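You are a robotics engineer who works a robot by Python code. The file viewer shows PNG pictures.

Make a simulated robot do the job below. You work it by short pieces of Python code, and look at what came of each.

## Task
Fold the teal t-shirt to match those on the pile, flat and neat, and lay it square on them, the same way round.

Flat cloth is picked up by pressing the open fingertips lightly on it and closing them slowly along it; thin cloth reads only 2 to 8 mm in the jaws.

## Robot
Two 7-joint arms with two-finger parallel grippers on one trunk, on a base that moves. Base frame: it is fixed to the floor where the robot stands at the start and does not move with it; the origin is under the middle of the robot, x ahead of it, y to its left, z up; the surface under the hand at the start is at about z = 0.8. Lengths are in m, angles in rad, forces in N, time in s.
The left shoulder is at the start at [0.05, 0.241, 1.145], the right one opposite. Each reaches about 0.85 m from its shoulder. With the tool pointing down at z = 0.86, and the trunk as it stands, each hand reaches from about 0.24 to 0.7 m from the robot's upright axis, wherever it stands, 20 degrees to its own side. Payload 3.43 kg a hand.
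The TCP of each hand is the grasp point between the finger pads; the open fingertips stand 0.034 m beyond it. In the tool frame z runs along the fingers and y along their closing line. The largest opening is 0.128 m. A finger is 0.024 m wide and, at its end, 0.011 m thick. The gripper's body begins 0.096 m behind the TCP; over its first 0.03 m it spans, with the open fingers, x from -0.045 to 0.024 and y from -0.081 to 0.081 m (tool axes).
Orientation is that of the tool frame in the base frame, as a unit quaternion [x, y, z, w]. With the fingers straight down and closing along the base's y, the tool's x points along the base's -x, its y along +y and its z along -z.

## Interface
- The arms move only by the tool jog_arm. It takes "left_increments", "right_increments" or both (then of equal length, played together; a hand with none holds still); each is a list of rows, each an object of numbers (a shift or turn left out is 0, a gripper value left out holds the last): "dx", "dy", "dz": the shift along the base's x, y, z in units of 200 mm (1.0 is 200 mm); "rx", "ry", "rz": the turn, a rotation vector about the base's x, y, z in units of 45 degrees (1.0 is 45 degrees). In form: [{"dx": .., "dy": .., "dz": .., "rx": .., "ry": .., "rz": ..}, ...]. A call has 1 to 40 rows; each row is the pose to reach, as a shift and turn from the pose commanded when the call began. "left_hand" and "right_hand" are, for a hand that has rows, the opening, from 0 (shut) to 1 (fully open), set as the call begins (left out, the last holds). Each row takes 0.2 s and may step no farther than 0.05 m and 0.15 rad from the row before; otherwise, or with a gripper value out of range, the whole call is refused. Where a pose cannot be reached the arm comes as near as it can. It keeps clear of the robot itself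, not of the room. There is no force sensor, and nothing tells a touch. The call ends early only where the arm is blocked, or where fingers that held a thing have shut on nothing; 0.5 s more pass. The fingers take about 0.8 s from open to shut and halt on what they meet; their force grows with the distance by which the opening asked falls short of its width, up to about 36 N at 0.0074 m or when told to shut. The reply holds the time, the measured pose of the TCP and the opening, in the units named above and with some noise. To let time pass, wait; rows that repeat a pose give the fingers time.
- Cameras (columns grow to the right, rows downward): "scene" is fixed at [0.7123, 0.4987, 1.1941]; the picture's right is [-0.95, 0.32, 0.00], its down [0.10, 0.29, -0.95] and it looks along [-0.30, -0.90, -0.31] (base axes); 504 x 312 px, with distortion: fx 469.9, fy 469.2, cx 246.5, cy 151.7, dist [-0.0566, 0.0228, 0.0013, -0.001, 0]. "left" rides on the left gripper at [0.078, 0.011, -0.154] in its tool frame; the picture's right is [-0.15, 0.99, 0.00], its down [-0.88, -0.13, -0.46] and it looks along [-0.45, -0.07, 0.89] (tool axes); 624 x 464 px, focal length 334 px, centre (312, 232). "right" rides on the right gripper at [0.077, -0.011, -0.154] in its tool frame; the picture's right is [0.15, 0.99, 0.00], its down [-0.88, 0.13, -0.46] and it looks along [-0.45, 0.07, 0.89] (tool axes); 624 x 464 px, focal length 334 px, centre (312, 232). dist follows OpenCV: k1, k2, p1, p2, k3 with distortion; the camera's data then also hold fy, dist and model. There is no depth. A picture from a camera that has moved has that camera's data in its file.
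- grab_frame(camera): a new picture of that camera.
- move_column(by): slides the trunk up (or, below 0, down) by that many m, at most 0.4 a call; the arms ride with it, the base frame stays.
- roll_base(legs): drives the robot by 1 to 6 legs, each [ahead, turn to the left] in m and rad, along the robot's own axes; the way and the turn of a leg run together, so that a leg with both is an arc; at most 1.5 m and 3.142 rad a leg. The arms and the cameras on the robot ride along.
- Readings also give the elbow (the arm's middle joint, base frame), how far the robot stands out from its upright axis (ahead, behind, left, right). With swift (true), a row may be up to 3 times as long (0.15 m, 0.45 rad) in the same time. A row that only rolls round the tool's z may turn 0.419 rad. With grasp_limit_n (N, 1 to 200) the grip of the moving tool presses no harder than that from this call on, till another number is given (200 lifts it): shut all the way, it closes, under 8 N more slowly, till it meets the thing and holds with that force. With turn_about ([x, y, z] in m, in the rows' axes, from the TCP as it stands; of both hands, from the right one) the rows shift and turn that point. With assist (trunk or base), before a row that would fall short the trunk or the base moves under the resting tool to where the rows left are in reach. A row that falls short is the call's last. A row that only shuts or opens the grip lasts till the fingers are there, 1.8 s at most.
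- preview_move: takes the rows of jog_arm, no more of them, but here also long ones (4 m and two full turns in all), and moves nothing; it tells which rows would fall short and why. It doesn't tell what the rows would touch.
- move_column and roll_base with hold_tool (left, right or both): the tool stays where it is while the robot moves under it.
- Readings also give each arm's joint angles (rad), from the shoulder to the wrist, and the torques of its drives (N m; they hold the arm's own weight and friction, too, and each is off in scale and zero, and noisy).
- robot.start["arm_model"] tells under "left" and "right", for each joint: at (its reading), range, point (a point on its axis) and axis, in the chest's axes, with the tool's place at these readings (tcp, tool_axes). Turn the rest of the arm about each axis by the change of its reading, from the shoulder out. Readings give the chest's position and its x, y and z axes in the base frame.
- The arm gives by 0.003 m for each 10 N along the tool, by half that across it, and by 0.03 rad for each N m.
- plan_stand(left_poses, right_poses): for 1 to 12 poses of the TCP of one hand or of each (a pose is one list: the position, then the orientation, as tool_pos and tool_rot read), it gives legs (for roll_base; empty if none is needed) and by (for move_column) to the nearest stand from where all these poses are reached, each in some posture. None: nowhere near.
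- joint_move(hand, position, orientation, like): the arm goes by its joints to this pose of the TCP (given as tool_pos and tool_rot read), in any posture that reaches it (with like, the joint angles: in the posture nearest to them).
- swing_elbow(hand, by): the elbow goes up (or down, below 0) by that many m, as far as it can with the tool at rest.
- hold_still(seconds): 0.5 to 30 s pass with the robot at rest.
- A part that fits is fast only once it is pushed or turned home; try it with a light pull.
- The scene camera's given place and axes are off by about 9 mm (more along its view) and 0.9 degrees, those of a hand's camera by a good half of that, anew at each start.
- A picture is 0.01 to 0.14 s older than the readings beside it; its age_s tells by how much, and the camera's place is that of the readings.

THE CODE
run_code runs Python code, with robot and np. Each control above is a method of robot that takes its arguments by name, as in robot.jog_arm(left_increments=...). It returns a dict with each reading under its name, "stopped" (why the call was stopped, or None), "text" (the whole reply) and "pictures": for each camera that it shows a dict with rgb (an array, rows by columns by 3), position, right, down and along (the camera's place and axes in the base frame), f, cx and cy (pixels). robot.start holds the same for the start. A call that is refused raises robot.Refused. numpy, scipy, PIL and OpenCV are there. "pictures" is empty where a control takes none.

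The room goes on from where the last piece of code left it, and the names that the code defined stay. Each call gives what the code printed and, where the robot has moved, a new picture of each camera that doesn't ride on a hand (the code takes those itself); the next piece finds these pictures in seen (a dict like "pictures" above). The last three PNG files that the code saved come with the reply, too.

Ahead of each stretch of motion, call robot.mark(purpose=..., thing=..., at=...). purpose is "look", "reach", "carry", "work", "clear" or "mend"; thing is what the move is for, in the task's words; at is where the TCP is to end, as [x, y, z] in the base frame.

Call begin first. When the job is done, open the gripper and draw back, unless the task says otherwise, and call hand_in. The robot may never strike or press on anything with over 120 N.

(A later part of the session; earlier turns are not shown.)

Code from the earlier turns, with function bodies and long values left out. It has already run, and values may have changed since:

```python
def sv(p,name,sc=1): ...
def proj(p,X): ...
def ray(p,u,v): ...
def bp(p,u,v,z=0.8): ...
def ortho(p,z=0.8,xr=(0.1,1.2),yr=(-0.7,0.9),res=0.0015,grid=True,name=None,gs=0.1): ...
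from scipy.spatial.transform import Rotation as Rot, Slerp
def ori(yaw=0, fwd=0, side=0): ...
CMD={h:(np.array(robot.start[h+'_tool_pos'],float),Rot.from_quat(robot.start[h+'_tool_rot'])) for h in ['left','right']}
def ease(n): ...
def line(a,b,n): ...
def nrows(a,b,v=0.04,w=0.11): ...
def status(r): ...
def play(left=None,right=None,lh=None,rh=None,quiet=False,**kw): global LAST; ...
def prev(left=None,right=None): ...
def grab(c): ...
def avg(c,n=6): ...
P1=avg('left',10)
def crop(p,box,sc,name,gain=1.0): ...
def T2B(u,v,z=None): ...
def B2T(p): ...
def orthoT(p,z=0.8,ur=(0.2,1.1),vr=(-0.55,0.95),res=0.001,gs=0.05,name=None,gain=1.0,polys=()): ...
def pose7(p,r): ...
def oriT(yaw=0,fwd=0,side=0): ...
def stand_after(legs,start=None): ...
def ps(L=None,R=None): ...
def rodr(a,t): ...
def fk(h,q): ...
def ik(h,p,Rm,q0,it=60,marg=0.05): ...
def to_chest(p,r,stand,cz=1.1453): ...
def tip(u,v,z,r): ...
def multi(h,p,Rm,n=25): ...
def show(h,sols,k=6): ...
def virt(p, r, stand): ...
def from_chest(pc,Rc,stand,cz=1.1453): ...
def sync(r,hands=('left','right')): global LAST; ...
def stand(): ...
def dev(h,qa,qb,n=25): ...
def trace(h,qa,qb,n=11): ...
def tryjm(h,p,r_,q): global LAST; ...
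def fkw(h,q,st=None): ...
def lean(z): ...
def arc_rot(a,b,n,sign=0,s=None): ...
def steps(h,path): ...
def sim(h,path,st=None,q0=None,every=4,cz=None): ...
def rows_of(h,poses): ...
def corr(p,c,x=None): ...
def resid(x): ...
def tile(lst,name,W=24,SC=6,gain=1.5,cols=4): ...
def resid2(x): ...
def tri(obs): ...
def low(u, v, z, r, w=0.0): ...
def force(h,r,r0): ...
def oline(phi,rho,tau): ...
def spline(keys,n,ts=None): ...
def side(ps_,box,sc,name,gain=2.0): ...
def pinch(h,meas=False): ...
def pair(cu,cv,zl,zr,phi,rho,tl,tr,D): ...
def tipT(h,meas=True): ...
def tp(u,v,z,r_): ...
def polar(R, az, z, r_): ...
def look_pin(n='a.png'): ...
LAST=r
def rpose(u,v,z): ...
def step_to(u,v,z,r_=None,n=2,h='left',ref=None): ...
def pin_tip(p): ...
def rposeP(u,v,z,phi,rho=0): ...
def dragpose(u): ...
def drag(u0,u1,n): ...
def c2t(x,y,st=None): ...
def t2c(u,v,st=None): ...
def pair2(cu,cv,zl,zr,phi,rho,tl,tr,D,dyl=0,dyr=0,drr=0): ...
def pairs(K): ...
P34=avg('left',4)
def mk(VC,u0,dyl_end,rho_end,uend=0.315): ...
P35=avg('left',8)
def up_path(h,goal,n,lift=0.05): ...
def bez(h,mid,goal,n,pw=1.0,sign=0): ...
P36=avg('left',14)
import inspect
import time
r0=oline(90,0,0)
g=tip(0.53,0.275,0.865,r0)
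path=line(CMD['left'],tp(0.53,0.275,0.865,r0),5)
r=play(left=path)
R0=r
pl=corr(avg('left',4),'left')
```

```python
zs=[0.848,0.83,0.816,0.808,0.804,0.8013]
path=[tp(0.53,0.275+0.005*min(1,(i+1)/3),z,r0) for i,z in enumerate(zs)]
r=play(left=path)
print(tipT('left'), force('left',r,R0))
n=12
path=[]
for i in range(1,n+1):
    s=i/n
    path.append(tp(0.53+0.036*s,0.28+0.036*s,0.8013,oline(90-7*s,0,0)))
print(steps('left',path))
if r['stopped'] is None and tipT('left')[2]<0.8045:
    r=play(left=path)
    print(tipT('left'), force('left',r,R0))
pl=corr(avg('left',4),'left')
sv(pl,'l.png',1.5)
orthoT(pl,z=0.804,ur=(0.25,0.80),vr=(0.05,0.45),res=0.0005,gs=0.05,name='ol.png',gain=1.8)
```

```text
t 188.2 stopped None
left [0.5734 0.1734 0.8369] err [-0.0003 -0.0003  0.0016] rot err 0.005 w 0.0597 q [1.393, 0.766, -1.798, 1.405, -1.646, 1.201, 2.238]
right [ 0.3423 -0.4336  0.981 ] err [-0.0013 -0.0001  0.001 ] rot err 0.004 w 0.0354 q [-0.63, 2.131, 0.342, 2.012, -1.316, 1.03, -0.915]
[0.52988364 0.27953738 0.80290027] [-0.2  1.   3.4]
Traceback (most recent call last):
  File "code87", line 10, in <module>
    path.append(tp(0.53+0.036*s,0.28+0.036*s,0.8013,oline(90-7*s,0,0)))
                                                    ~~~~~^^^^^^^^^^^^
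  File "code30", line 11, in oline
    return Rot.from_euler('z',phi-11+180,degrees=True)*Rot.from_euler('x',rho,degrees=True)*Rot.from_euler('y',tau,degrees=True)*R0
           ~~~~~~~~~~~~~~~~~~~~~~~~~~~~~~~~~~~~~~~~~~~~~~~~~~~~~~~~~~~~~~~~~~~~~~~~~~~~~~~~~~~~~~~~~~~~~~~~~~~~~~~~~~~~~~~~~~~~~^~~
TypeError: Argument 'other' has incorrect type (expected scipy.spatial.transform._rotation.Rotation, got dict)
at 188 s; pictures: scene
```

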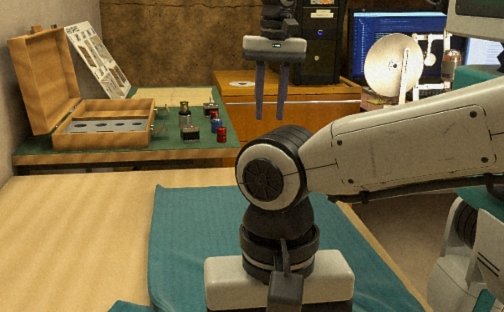

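```python
REF=R0
R0=Rot.from_euler('z',-259,degrees=True)*r0
print(R0.as_matrix().round(4), (oline(90,0,0)*r0.inv()).magnitude())
n=12
path=[]
for i in range(1,n+1):
    s=i/n
    path.append(tp(0.53+0.036*s,0.28+0.036*s,0.8013,oline(90-7*s,0,0)))
print(steps('left',path))
r=play(left=path)
print(tipT('left'), force('left',r,REF))
pl=corr(avg('left',4),'left')
sv(pl,'l.png',1.5)
orthoT(pl,z=0.804,ur=(0.25,0.80),vr=(0.05,0.45),res=0.0005,gs=0.05,name='ol.png',gain=1.8)
```

```text
[[-1.  0.  0.]
 [ 0.  1.  0.]
 [ 0.  0. -1.]] 0.0
(np.float64(0.004), 0.01)
t 190.9 stopped None
left [0.6158 0.201  0.8368] err [-0.0001 -0.0012  0.0015] rot err 0.004 w 0.0597 q [1.375, 0.714, -1.765, 1.164, -1.576, 1.22, 1.916]
right [ 0.3421 -0.4337  0.981 ] err [-0.0015 -0.0002  0.001 ] rot err 0.004 w 0.0354 q [-0.63, 2.131, 0.342, 2.012, -1.316, 1.03, -0.915]
[0.56604069 0.31470777 0.80280027] [-1.3 -1.3  4.2]
at 191 s; pictures: scene, l.png, ol.png
```

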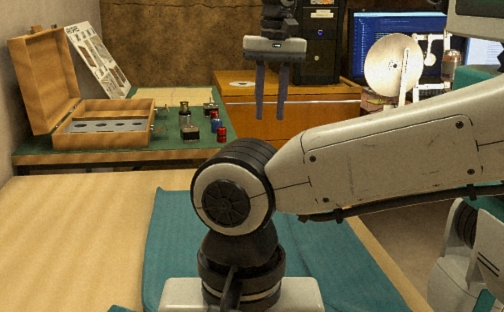

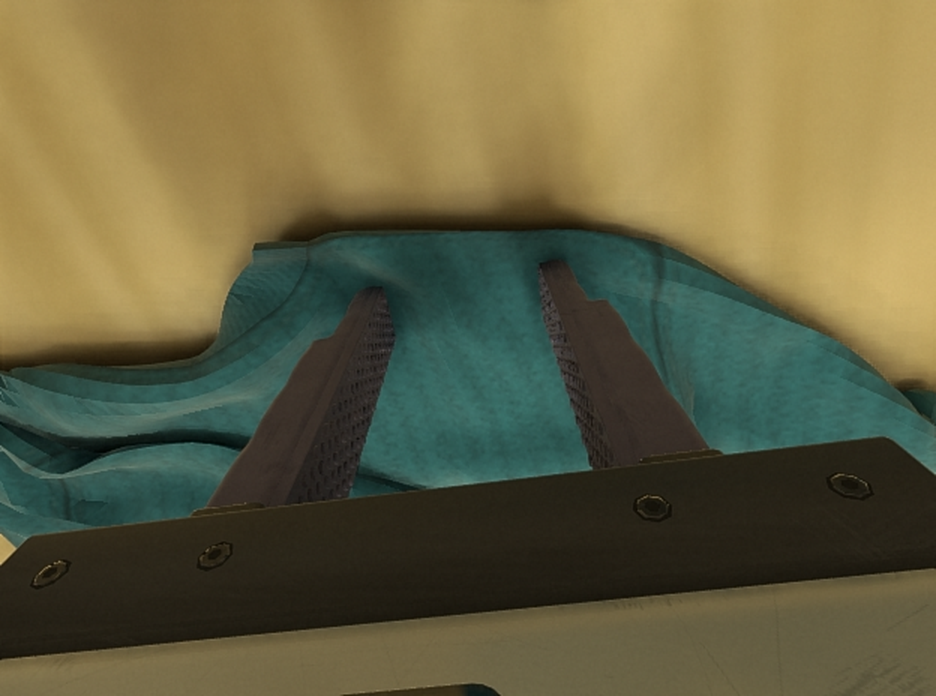

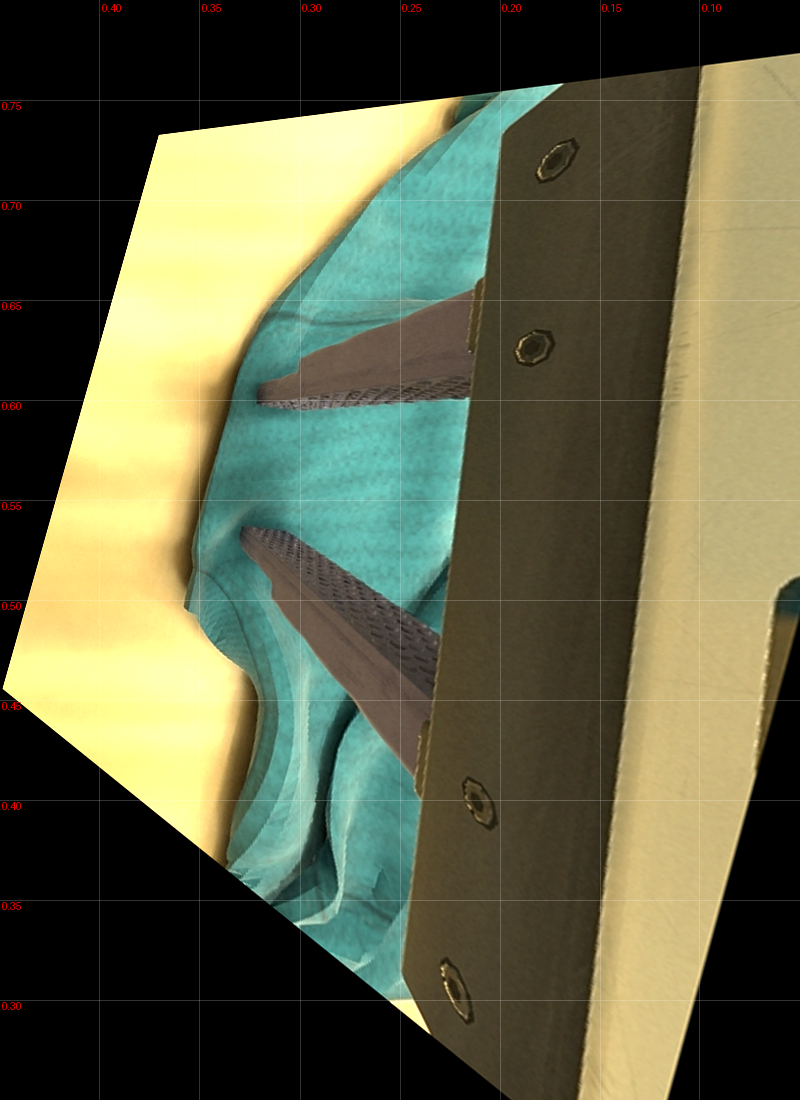

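```python
r1=oline(83,0,0)
path=[tp(0.566,0.316,z,r1) for z in (0.806,0.82,0.845)]+line(tp(0.566,0.316,0.845,r1),tp(0.52,0.26,0.96,r0),4)
print(steps('left',path))
r=play(left=path)
pl=corr(avg('left',4),'left')
sv(pl,'l.png',1.5)
orthoT(pl,z=0.806,ur=(0.25,0.85),vr=(0.0,0.45),res=0.0005,gs=0.05,name='ol.png',gain=1.8)
```

```text
(np.float64(0.04), 0.036)
t 192.8 stopped None
left [0.56   0.1556 0.9942] err [-0.0001 -0.0004  0.0002] rot err 0.005 w 0.0597 q [1.681, 0.826, -1.716, 1.595, -1.501, 1.504, 2.327]
right [ 0.3428 -0.4335  0.9807] err [-0.0008  0.      0.0007] rot err 0.004 w 0.0354 q [-0.628, 2.133, 0.344, 2.012, -1.314, 1.031, -0.915]
at 193 s; pictures: scene, l.png, ol.png
```

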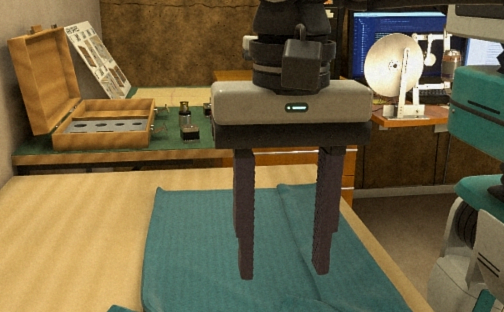

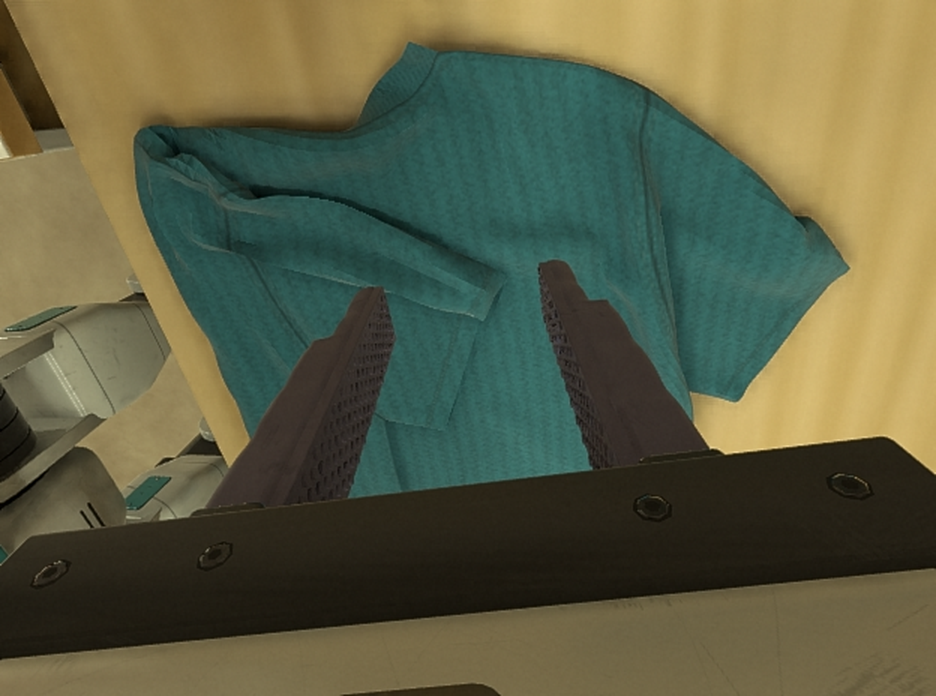

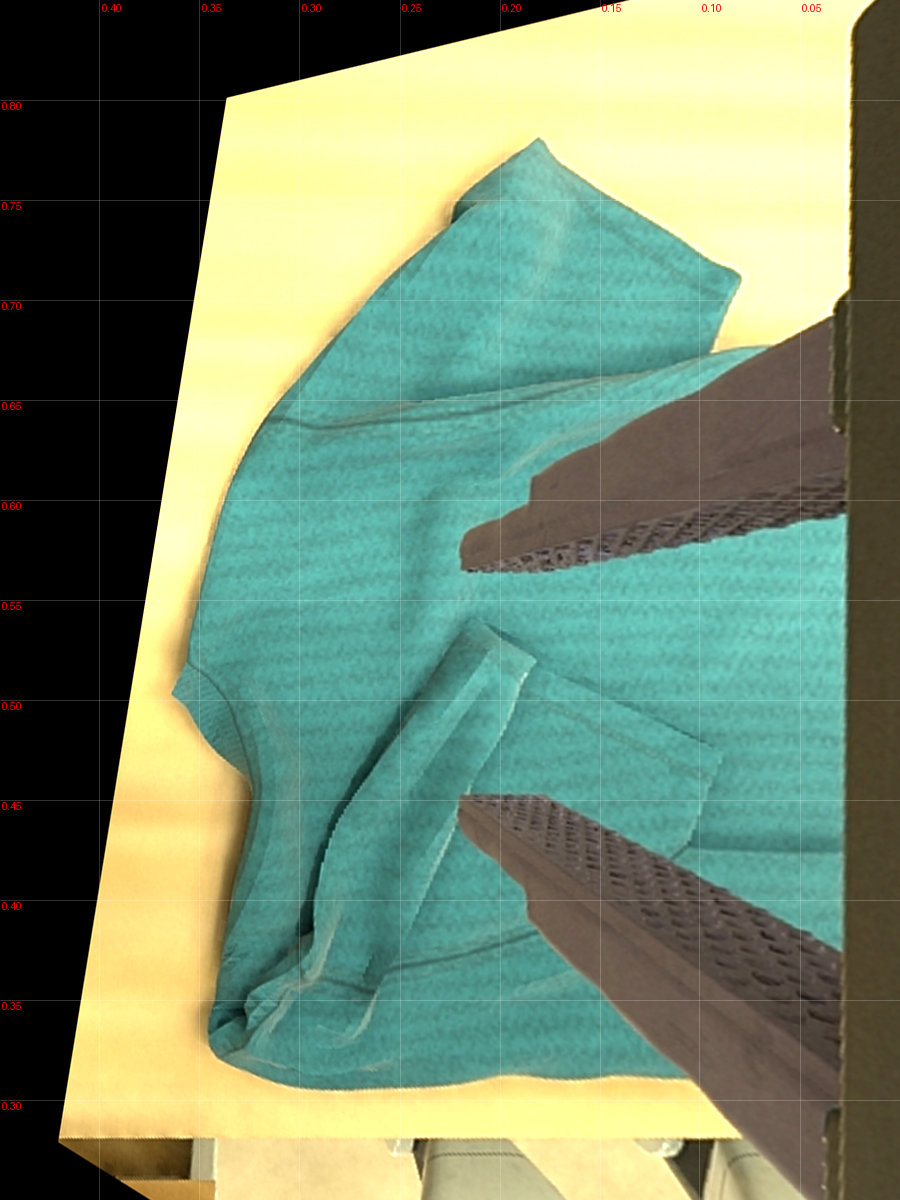

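```python
pl=corr(avg('left',8),'left'); PL1=pl
crop(pl,(70,60,350,230),4,'cl.png',2.2)
import os,glob
print(os.getcwd()); 
for f in sorted(glob.glob('*.png'),key=os.path.getmtime): print(f,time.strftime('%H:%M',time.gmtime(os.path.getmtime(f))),end='; ')
print()
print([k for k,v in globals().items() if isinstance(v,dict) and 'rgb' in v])
```

```text
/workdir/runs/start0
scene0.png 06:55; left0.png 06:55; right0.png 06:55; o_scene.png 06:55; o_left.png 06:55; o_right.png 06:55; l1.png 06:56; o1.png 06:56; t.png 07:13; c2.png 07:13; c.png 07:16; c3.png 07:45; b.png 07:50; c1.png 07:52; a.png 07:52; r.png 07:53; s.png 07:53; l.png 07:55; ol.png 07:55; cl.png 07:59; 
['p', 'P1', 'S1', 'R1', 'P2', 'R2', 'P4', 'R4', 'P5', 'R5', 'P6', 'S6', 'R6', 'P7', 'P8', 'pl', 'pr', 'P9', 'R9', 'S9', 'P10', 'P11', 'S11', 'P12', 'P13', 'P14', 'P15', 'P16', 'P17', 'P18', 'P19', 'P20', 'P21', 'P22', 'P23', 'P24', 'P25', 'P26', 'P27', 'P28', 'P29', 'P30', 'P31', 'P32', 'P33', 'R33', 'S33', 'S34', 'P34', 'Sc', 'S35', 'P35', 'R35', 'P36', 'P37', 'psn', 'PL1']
at 193 s; pictures: cl.png
```

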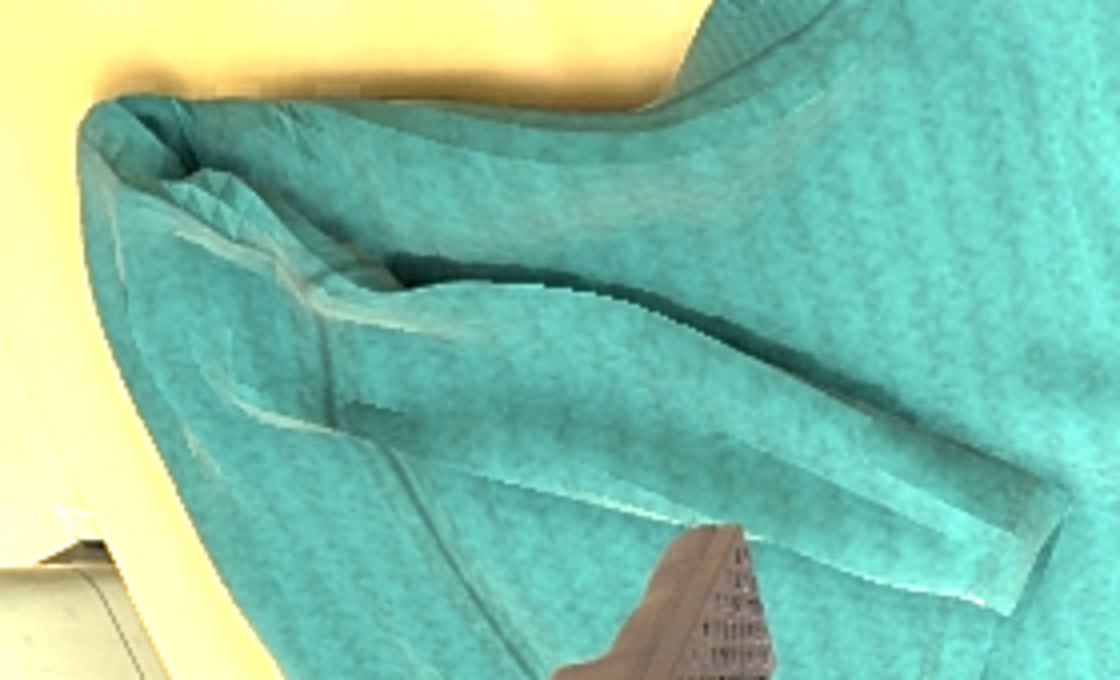

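```python
c=T2B(0.695,0.6,0.84)
for k in ['P1','P2','P4','P5','P6','P7','P8','P9','P10','P11','P12','P13','P14','P15','P16','P17','P18','P19','P20','P21','P22','P23','P24','P25','P26','P27','P28','P29','P30','P31','P32','P33','P34','P35','P36','P37']:
    q=globals()[k]
    d=np.array(c)-np.array(q['position'])
    z=d@np.array(q['along']); x=q['cx']+q['f']*(d@np.array(q['right']))/z; y=q['cy']+q['f']*(d@np.array(q['down']))/z
    print(k,np.round(B2T(q['position']),2),round(z,2),int(x),int(y))
```

```text
P1 [0.3  0.5  1.25] 0.58 350 249
P2 [ 0.63 -0.04  1.25] -0.02 -7297 13977
P4 [ 0.88 -0.16  1.07] 0.26 -615 641
P5 [ 0.9  -0.16  1.01] 0.18 -997 838
P6 [ 0.91 -0.15  1.08] 0.26 -634 610
P7 [ 0.91 -0.16  1.04] 0.24 -711 624
P8 [ 0.9  -0.16  1.01] 0.21 -856 671
P9 [ 0.9  -0.16  1.15] 0.29 -574 476
P10 [ 0.89 -0.17  1.07] 0.28 -589 425
P11 [ 0.89 -0.19  1.01] 0.23 -814 468
P12 [ 0.9  -0.17  1.03] 0.26 -652 470
P13 [ 0.9  -0.16  1.01] 0.24 -724 494
P14 [ 0.9  -0.17  1.05] 0.28 -580 450
P15 [ 0.9  -0.17  1.06] 0.29 -537 438
P16 [ 0.9  -0.16  1.06] 0.29 -555 442
P17 [ 0.88 -0.17  1.02] 0.25 -711 461
P18 [ 0.94 -0.09  1.03] 0.25 -571 545
P19 [ 0.94 -0.07  1.03] 0.24 -616 585
P20 [ 0.86 -0.15  1.03] 0.24 -700 450
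P21 [ 0.86 -0.15  1.03] 0.24 -701 450
P22 [ 0.88 -0.21  1.02] 0.11 -1386 2292
P23 [ 0.9  -0.21  1.01] 0.06 -2593 3919
P24 [ 0.89 -0.17  1.05] 0.26 -619 626
P25 [ 0.89 -0.17  1.  ] 0.17 -1089 852
P26 [ 0.87 -0.17  1.01] 0.18 -1066 810
P27 [ 0.88 -0.16  1.05] 0.23 -709 663
P28 [ 0.9  -0.16  1.01] 0.19 -971 808
P29 [ 0.91 -0.16  1.01] 0.2 -902 787
P30 [ 0.91 -0.16  1.06] 0.24 -674 689
P31 [ 0.91 -0.16  1.06] 0.24 -673 691
P32 [ 0.8  -0.16  1.01] 0.2 -921 614
P33 [ 0.53 -0.1   1.5 ] 0.02 -13780 -7876
P34 [0.38 0.31 1.5 ] 0.59 142 -3
P35 [0.29 0.35 1.  ] 0.1 1185 -1250
P36 [0.48 0.43 1.17] 0.21 552 -300
P37 [0.47 0.27 1.1 ] 0.06 1224 -2047
at 193 s; pictures: none, as the robot has not moved
```

```python
sv(P1,'a.png',1.6)
orthoT(corr(P1,'left') ,z=0.837,ur=(0.5,0.9),vr=(0.37,0.85),res=0.0005,gs=0.05,name='b.png',gain=1.3)
sv(P34,'c.png',1.6)
```

```text
at 193 s; pictures: a.png, b.png, c.png
```

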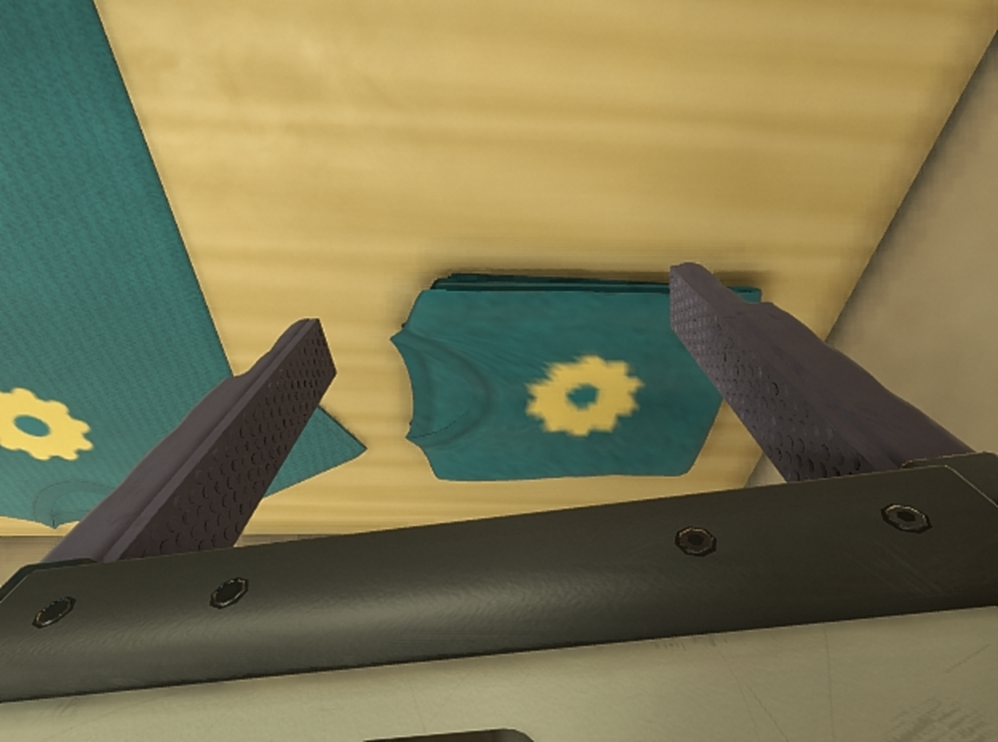

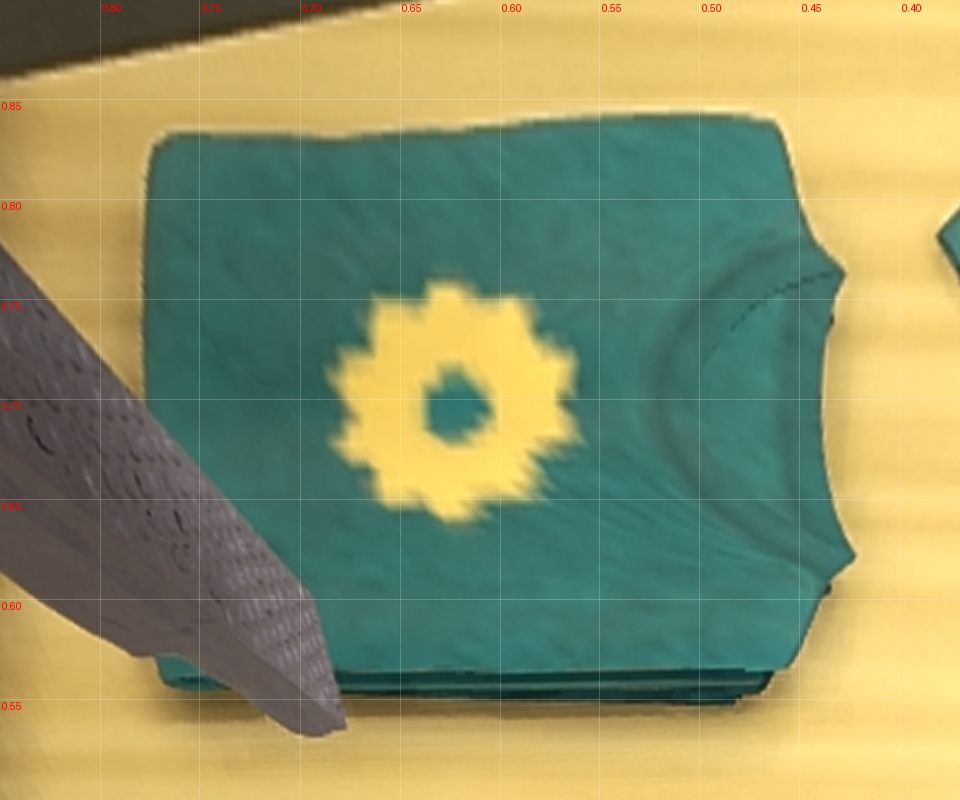

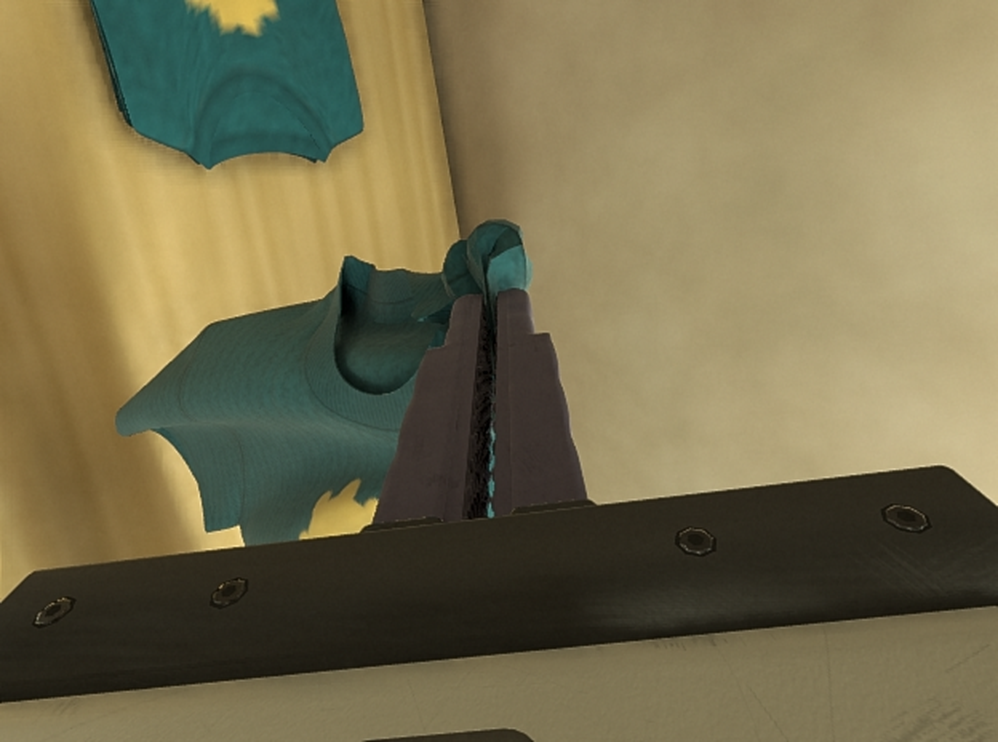

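```python
r1=oline(65,0,0)
c=np.array([0.4575,0.2205]); d=np.array([0.42,0.91])
def P_(s,z): return tp(c[0]+s*d[0],c[1]+s*d[1],z,r1)
robot.mark(purpose='mend',thing='teal t-shirt, ridge in the folded-in sleeve',at=[float(x) for x in P_(0.022,0.8062)[0]])
path=line(CMD['left'],P_(-0.004,0.845),5)+[P_(-0.003,0.832),P_(0,0.824),P_(0.004,0.819),P_(0.008,0.815),P_(0.012,0.811),P_(0.016,0.808),P_(0.019,0.8067),P_(0.022,0.8062)]
print(steps('left',path))
r=play(left=path,lh=0.094/0.128)
print(tipT('left'))
pl=corr(avg('left',4),'left')
sv(pl,'l.png',1.5)
```

```text
(np.float64(0.034), 0.108)
t 195.7 stopped None
left [0.5038 0.1456 0.8407] err [-0.0003 -0.0014  0.0005] rot err 0.005 w 0.0937 q [1.415, 0.827, -1.847, 1.716, -1.738, 1.203, 2.07]
right [ 0.3426 -0.4335  0.9807] err [-0.001   0.      0.0007] rot err 0.004 w 0.0354 q [-0.63, 2.133, 0.344, 2.012, -1.316, 1.03, -0.915]
[0.4667085  0.23901251 0.80670007]
at 196 s; pictures: scene, l.png
```

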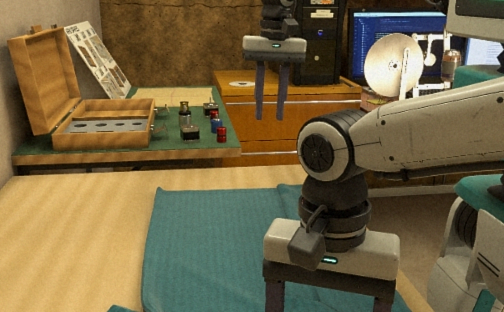

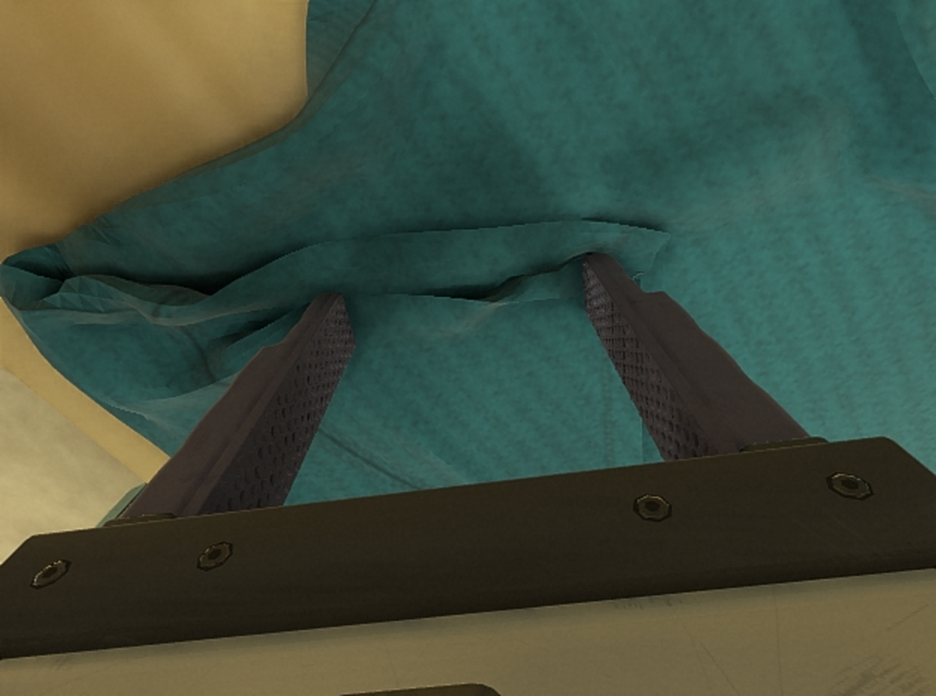

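```python
pl=corr(avg('left',8),'left'); PL2=pl
crop(pl,(0,110,250,290),4,'c1.png',2.4)
crop(pl,(230,110,480,290),4,'c2.png',2.4)
orthoT(pl,z=0.808,ur=(0.28,0.62),vr=(0.10,0.40),res=0.0004,gs=0.05,name='ol.png',gain=2.0)
```

```text
at 196 s; pictures: c1.png, c2.png, ol.png
```

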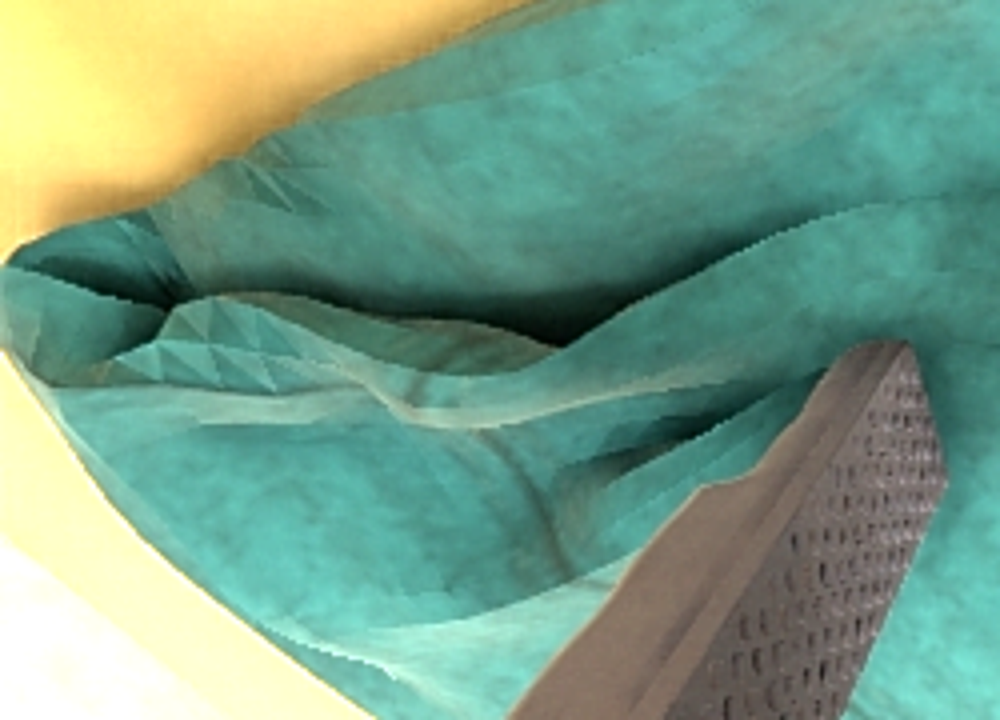

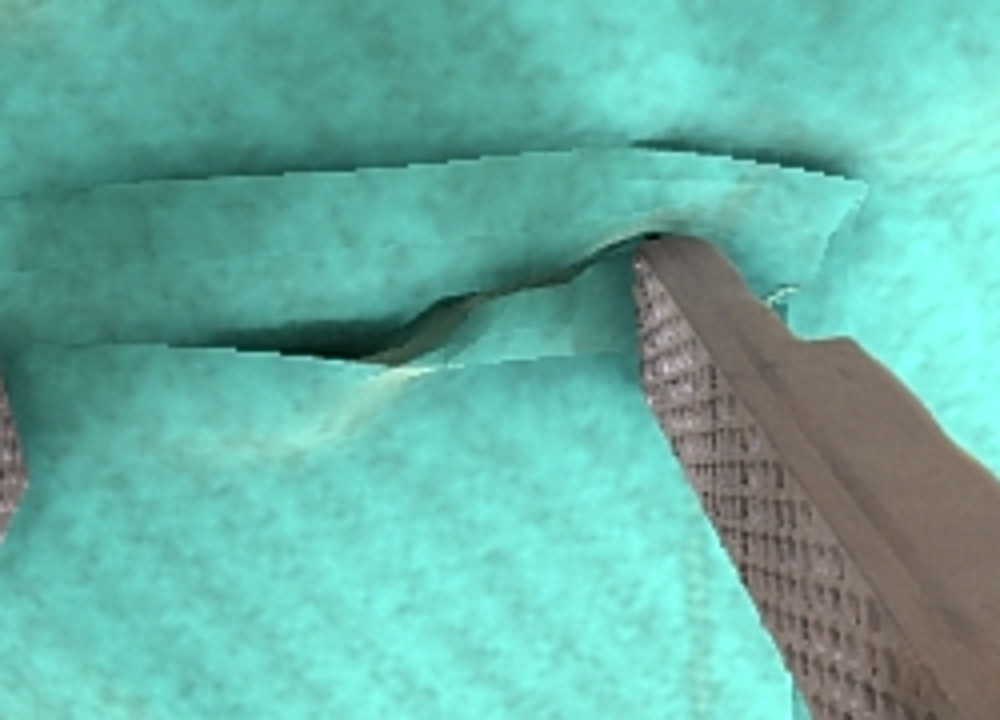

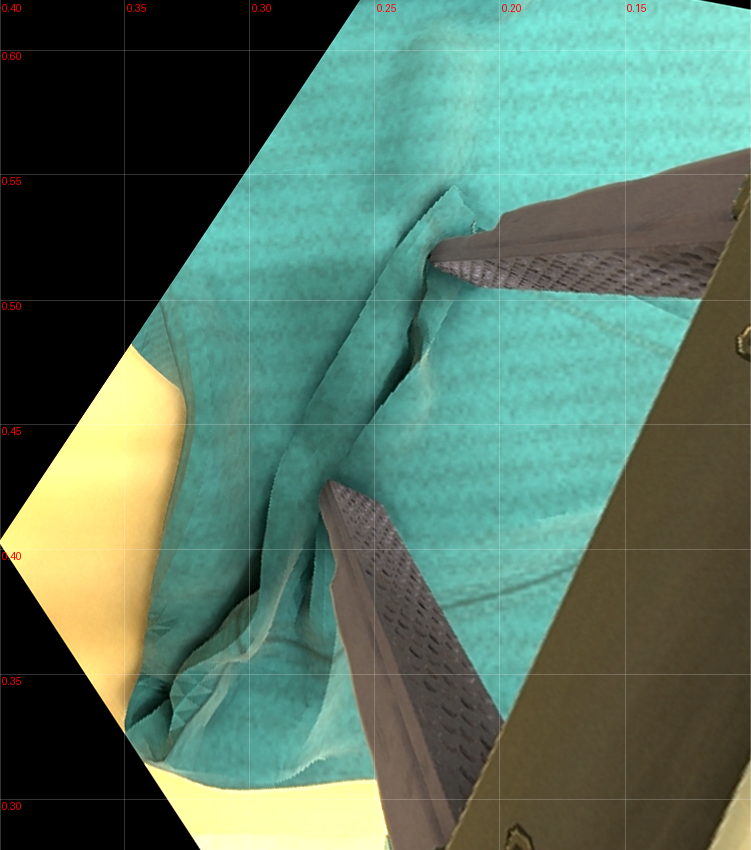

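```python
path=[P_(s,0.8062) for s in (0.026,0.030,0.034,0.038,0.041)]+[P_(0.044,0.809),P_(0.046,0.818),P_(0.046,0.84)]
path+=line(path[-1],tp(0.53,0.22,0.94,r0),4)
print(steps('left',path))
r=play(left=path)
pl=corr(avg('left',8),'left'); PL3=pl
sv(pl,'l.png',1.5)
orthoT(pl,z=0.806,ur=(0.25,0.85),vr=(0.0,0.45),res=0.0005,gs=0.05,name='ol.png',gain=1.8)
```

```text
(np.float64(0.036), 0.13)
t 199.4 stopped None
left [0.5622 0.1144 0.9731] err [-0.     -0.0004 -0.0009] rot err 0.003 w 0.0937 q [1.637, 0.714, -1.724, 1.541, -1.515, 1.461, 2.391]
right [ 0.3427 -0.4335  0.9807] err [-0.0009  0.      0.0007] rot err 0.004 w 0.0354 q [-0.628, 2.133, 0.344, 2.012, -1.314, 1.031, -0.915]
at 199 s; pictures: scene, l.png, ol.png
```

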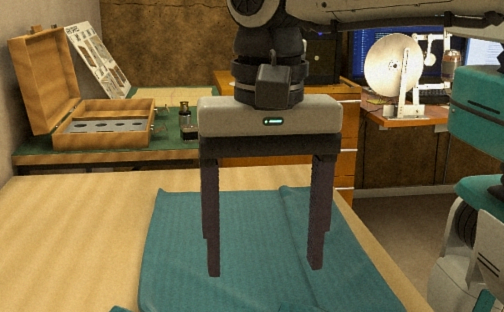

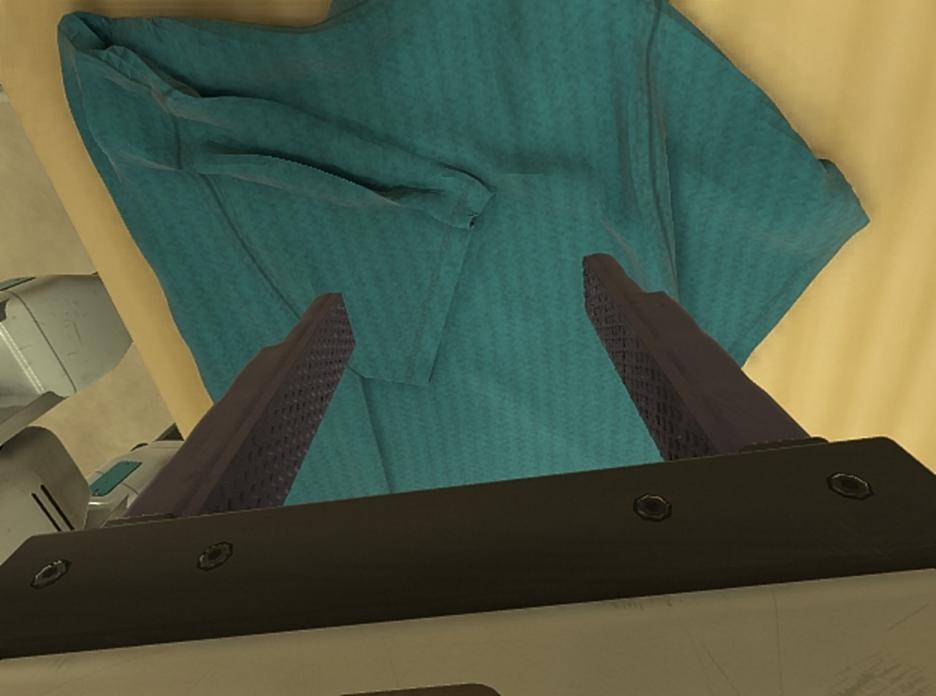

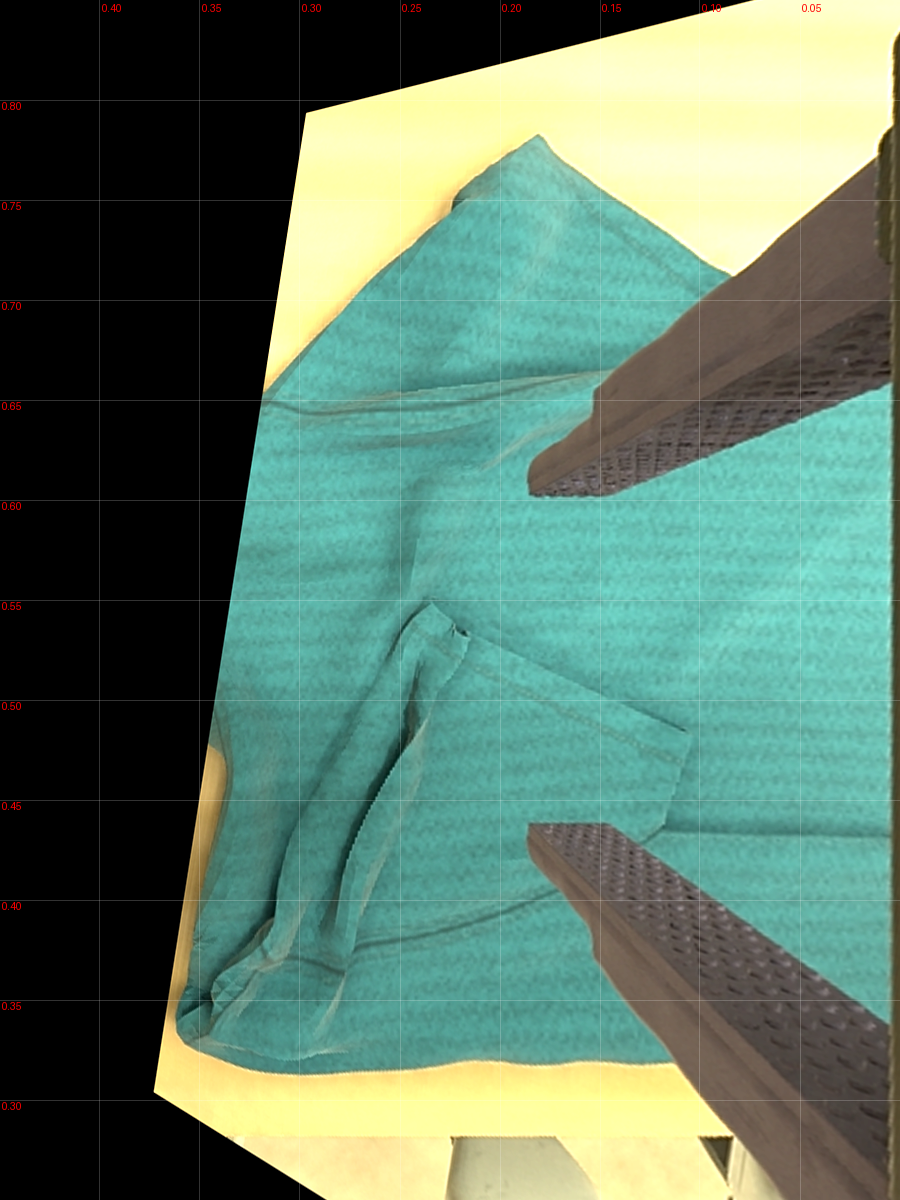

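```python
pr=corr(avg('right',6),'right'); PR3=pr
orthoT(pr,z=0.803,ur=(0.25,0.80),vr=(-0.42,-0.12),res=0.0005,gs=0.05,name='or.png',gain=1.2)
sv(P35,'a.png',1.5); sv(P36,'b.png',1.5)
```

```text
at 199 s; pictures: or.png, a.png, b.png
```

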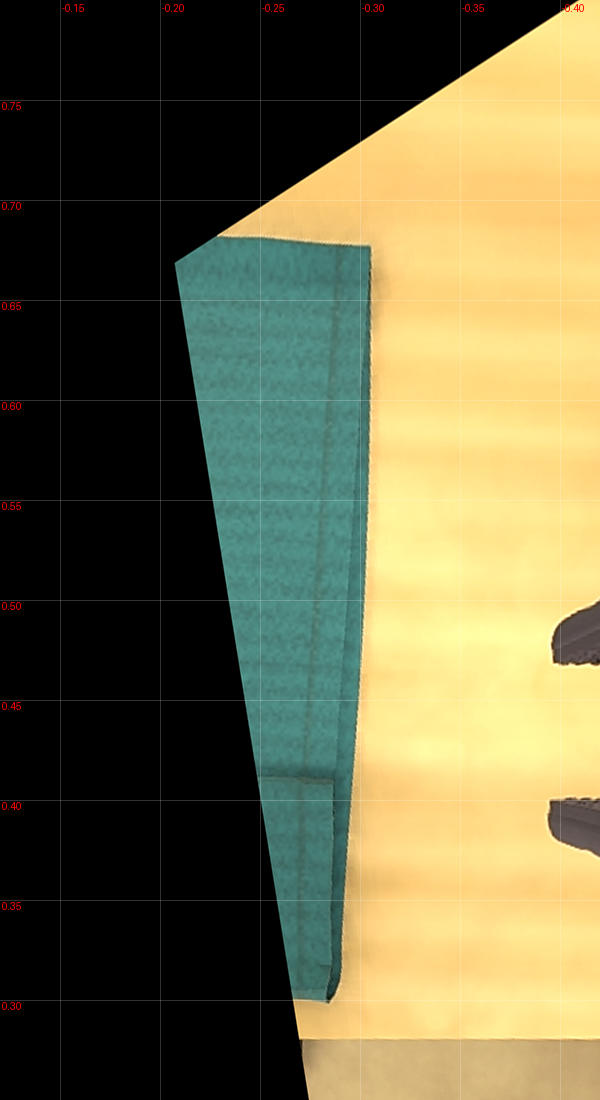

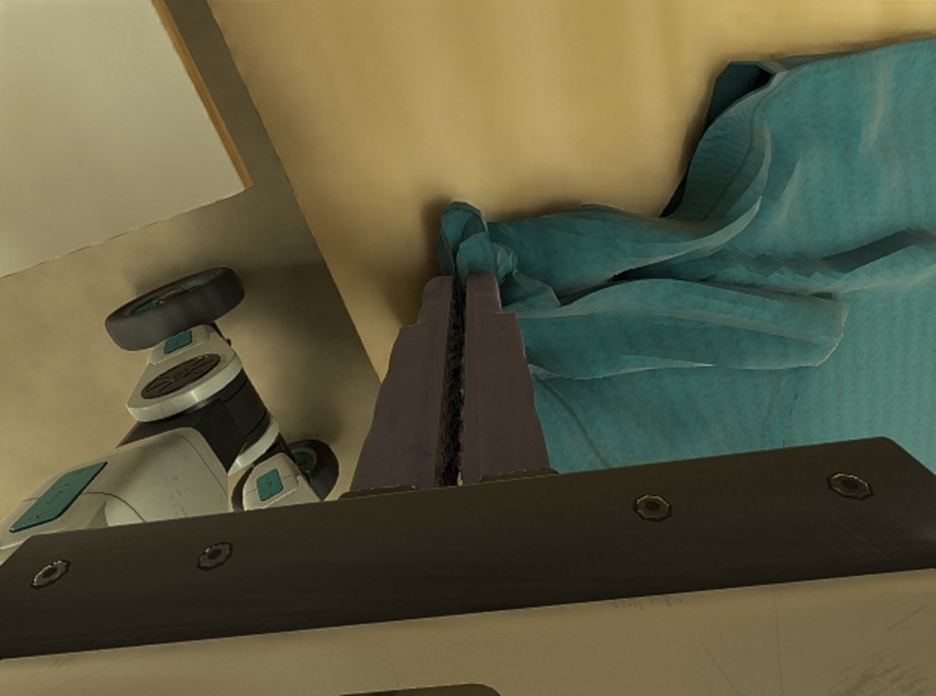

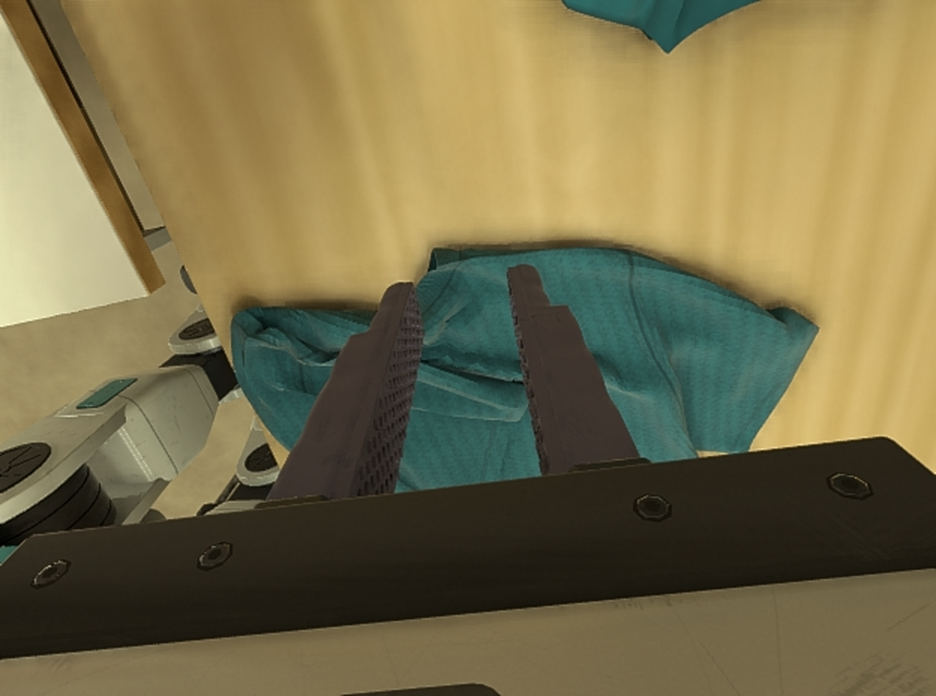

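```python
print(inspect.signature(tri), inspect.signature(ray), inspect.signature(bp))
def ray2(p,x,y):
    d=np.array(p['along'])+(x-p['cx'])/p['f']*np.array(p['right'])+(y-p['cy'])/p['f']*np.array(p['down'])
    return np.array(p['position']),d/np.linalg.norm(d)
def tri2(obs):
    A=np.zeros((3,3)); b=np.zeros(3)
    for p,x,y in obs:
        o,d=ray2(p,x,y); M=np.eye(3)-np.outer(d,d); A+=M; b+=M@o
    X=np.linalg.solve(A,b)
    return np.round(B2T(X),4),[round(float(np.linalg.norm(np.cross(X-ray2(p,x,y)[0],ray2(p,x,y)[1]))),4) for p,x,y in obs]
def bpT(p,x,y,z):
    o,d=ray2(p,x,y); return np.round(B2T(o+d*(z-o[2])/d[2]),3)
X,e=tri2([(P35,253/1.5,186/1.5),(P36,165/1.5,285/1.5)]); print(X,e)
for (p,x,y) in [(P35,0,277),(P35,172,0),(P36,0,327),(P36,25,0)]:
    print(bpT(p,x/1.5,y/1.5,X[2]))
print(LAST['text'])
```

```text
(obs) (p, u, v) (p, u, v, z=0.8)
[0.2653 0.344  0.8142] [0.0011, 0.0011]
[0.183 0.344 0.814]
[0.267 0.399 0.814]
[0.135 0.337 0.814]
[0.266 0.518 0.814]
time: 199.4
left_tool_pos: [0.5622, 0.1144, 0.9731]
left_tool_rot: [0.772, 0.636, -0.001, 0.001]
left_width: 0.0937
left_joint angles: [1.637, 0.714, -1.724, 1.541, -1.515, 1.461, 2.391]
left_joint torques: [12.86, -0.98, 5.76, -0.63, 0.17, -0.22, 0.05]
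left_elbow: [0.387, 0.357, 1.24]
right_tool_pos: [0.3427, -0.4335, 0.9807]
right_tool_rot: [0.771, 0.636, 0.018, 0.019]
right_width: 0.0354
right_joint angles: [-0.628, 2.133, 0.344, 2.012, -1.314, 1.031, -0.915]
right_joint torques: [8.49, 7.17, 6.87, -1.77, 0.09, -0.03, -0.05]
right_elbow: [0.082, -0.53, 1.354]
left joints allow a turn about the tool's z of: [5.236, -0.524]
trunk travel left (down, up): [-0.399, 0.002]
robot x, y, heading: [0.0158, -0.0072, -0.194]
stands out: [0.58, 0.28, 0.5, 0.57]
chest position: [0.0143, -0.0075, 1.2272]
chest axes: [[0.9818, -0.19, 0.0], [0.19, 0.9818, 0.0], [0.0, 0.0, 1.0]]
at 199 s; pictures: none, as the robot has not moved
```

```python
def pose(p,r_): return [float(x) for x in p]+[float(x) for x in r_.as_quat()]
def probe(L=None,Rr=None):
    kw={}
    if L: kw['left_poses']=[pose(*x) for x in L]
    if Rr: kw['right_poses']=[pose(*x) for x in Rr]
    try:
        o=robot.plan_stand(**kw)
    except Exception as e:
        print('ERR',e); return
    return o
o=probe(L=[tp(0.695,0.6,0.84,oline(0,0,0))])
print(o if not isinstance(o,dict) else {k:v for k,v in o.items() if k!='pictures'})
```

```text
{'stopped': None, 'text': 'legs: None\nby: None', 'legs': None, 'by': None}
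at 199 s; pictures: scene
```

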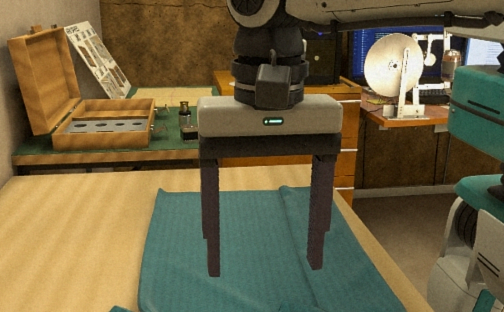

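```python
def pr_(name,L=None,Rr=None):
    o=probe(L,Rr)
    if o is None: return
    if o['legs'] is None: print(name,'None'); return
    print(name,'legs',o['legs'],'by',o['by'],'->',np.round(stand_after(o['legs']),3) if len(o['legs']) else 'here')
t0=time.time()
for (u,v) in [(0.6,0.46),(0.6,0.6),(0.6,0.775),(0.7,0.46),(0.79,0.46),(0.45,0.75),(0.35,0.8),(0.5,0.7)]:
    pr_(f'L vert {u},{v}',L=[tp(u,v,0.84,oline(0,0,0))])
    pr_(f'R vert {u},{v}',Rr=[tp(u,v,0.84,oline(0,0,0))])
print(time.time()-t0)
```

```text
L vert 0.6,0.46 legs [[0.0, 0.785], [0.1061, 0.0], [0.0, -0.785]] by -0.1 -> [ 0.092  0.071 -0.115]
R vert 0.6,0.46 legs [[0.0, -1.571], [-0.075, 0.0], [0.0, 3.142]] by -0.1 -> [1.7000e-02 7.1000e-02 8.9896e+01]
L vert 0.6,0.6 legs [[0.0, 0.785], [0.1061, 0.0], [0.0, -1.047]] by -0.1 -> [  0.092   0.071 -15.127]
R vert 0.6,0.6 legs [[0.0, 1.107], [0.1677, 0.0], [0.0, 0.464]] by -0.2 -> [ 0.092  0.146 89.896]
L vert 0.6,0.775 None
R vert 0.6,0.775 None
L vert 0.7,0.46 legs [[0.0, 0.785], [0.1061, 0.0], [0.0, -1.047]] by -0.1 -> [  0.092   0.071 -15.127]
R vert 0.7,0.46 legs [[0.0, 1.107], [0.1677, 0.0], [0.0, 0.464]] by -0.2 -> [ 0.092  0.146 89.896]
L vert 0.79,0.46 None
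R vert 0.79,0.46 legs [[0.0, 1.107], [0.1677, 0.0], [0.0, 0.464]] by -0.2 -> [ 0.092  0.146 89.896]
L vert 0.45,0.75 legs [[0.0, 1.107], [0.1677, 0.0], [0.0, -1.107]] by -0.3 -> [ 0.092  0.146 -0.115]
R vert 0.45,0.75 legs [[0.0, 1.107], [0.1677, 0.0], [0.0, 0.464]] by -0.2 -> [ 0.092  0.146 89.896]
L vert 0.35,0.8 legs [[0.0, 1.107], [0.1677, 0.0], [0.0, -1.107]] by -0.3 -> [ 0.092  0.146 -0.115]
R vert 0.35,0.8 None
L vert 0.5,0.7 legs [[0.0, 0.785], [0.1061, 0.0], [0.0, -1.047]] by -0.1 -> [  0.092   0.071 -15.127]
R vert 0.5,0.7 legs [[0.0, 1.107], [0.1677, 0.0], [0.0, 0.464]] by -0.2 -> [ 0.092  0.146 89.896]
2.2951712608337402
at 199 s; pictures: scene
```

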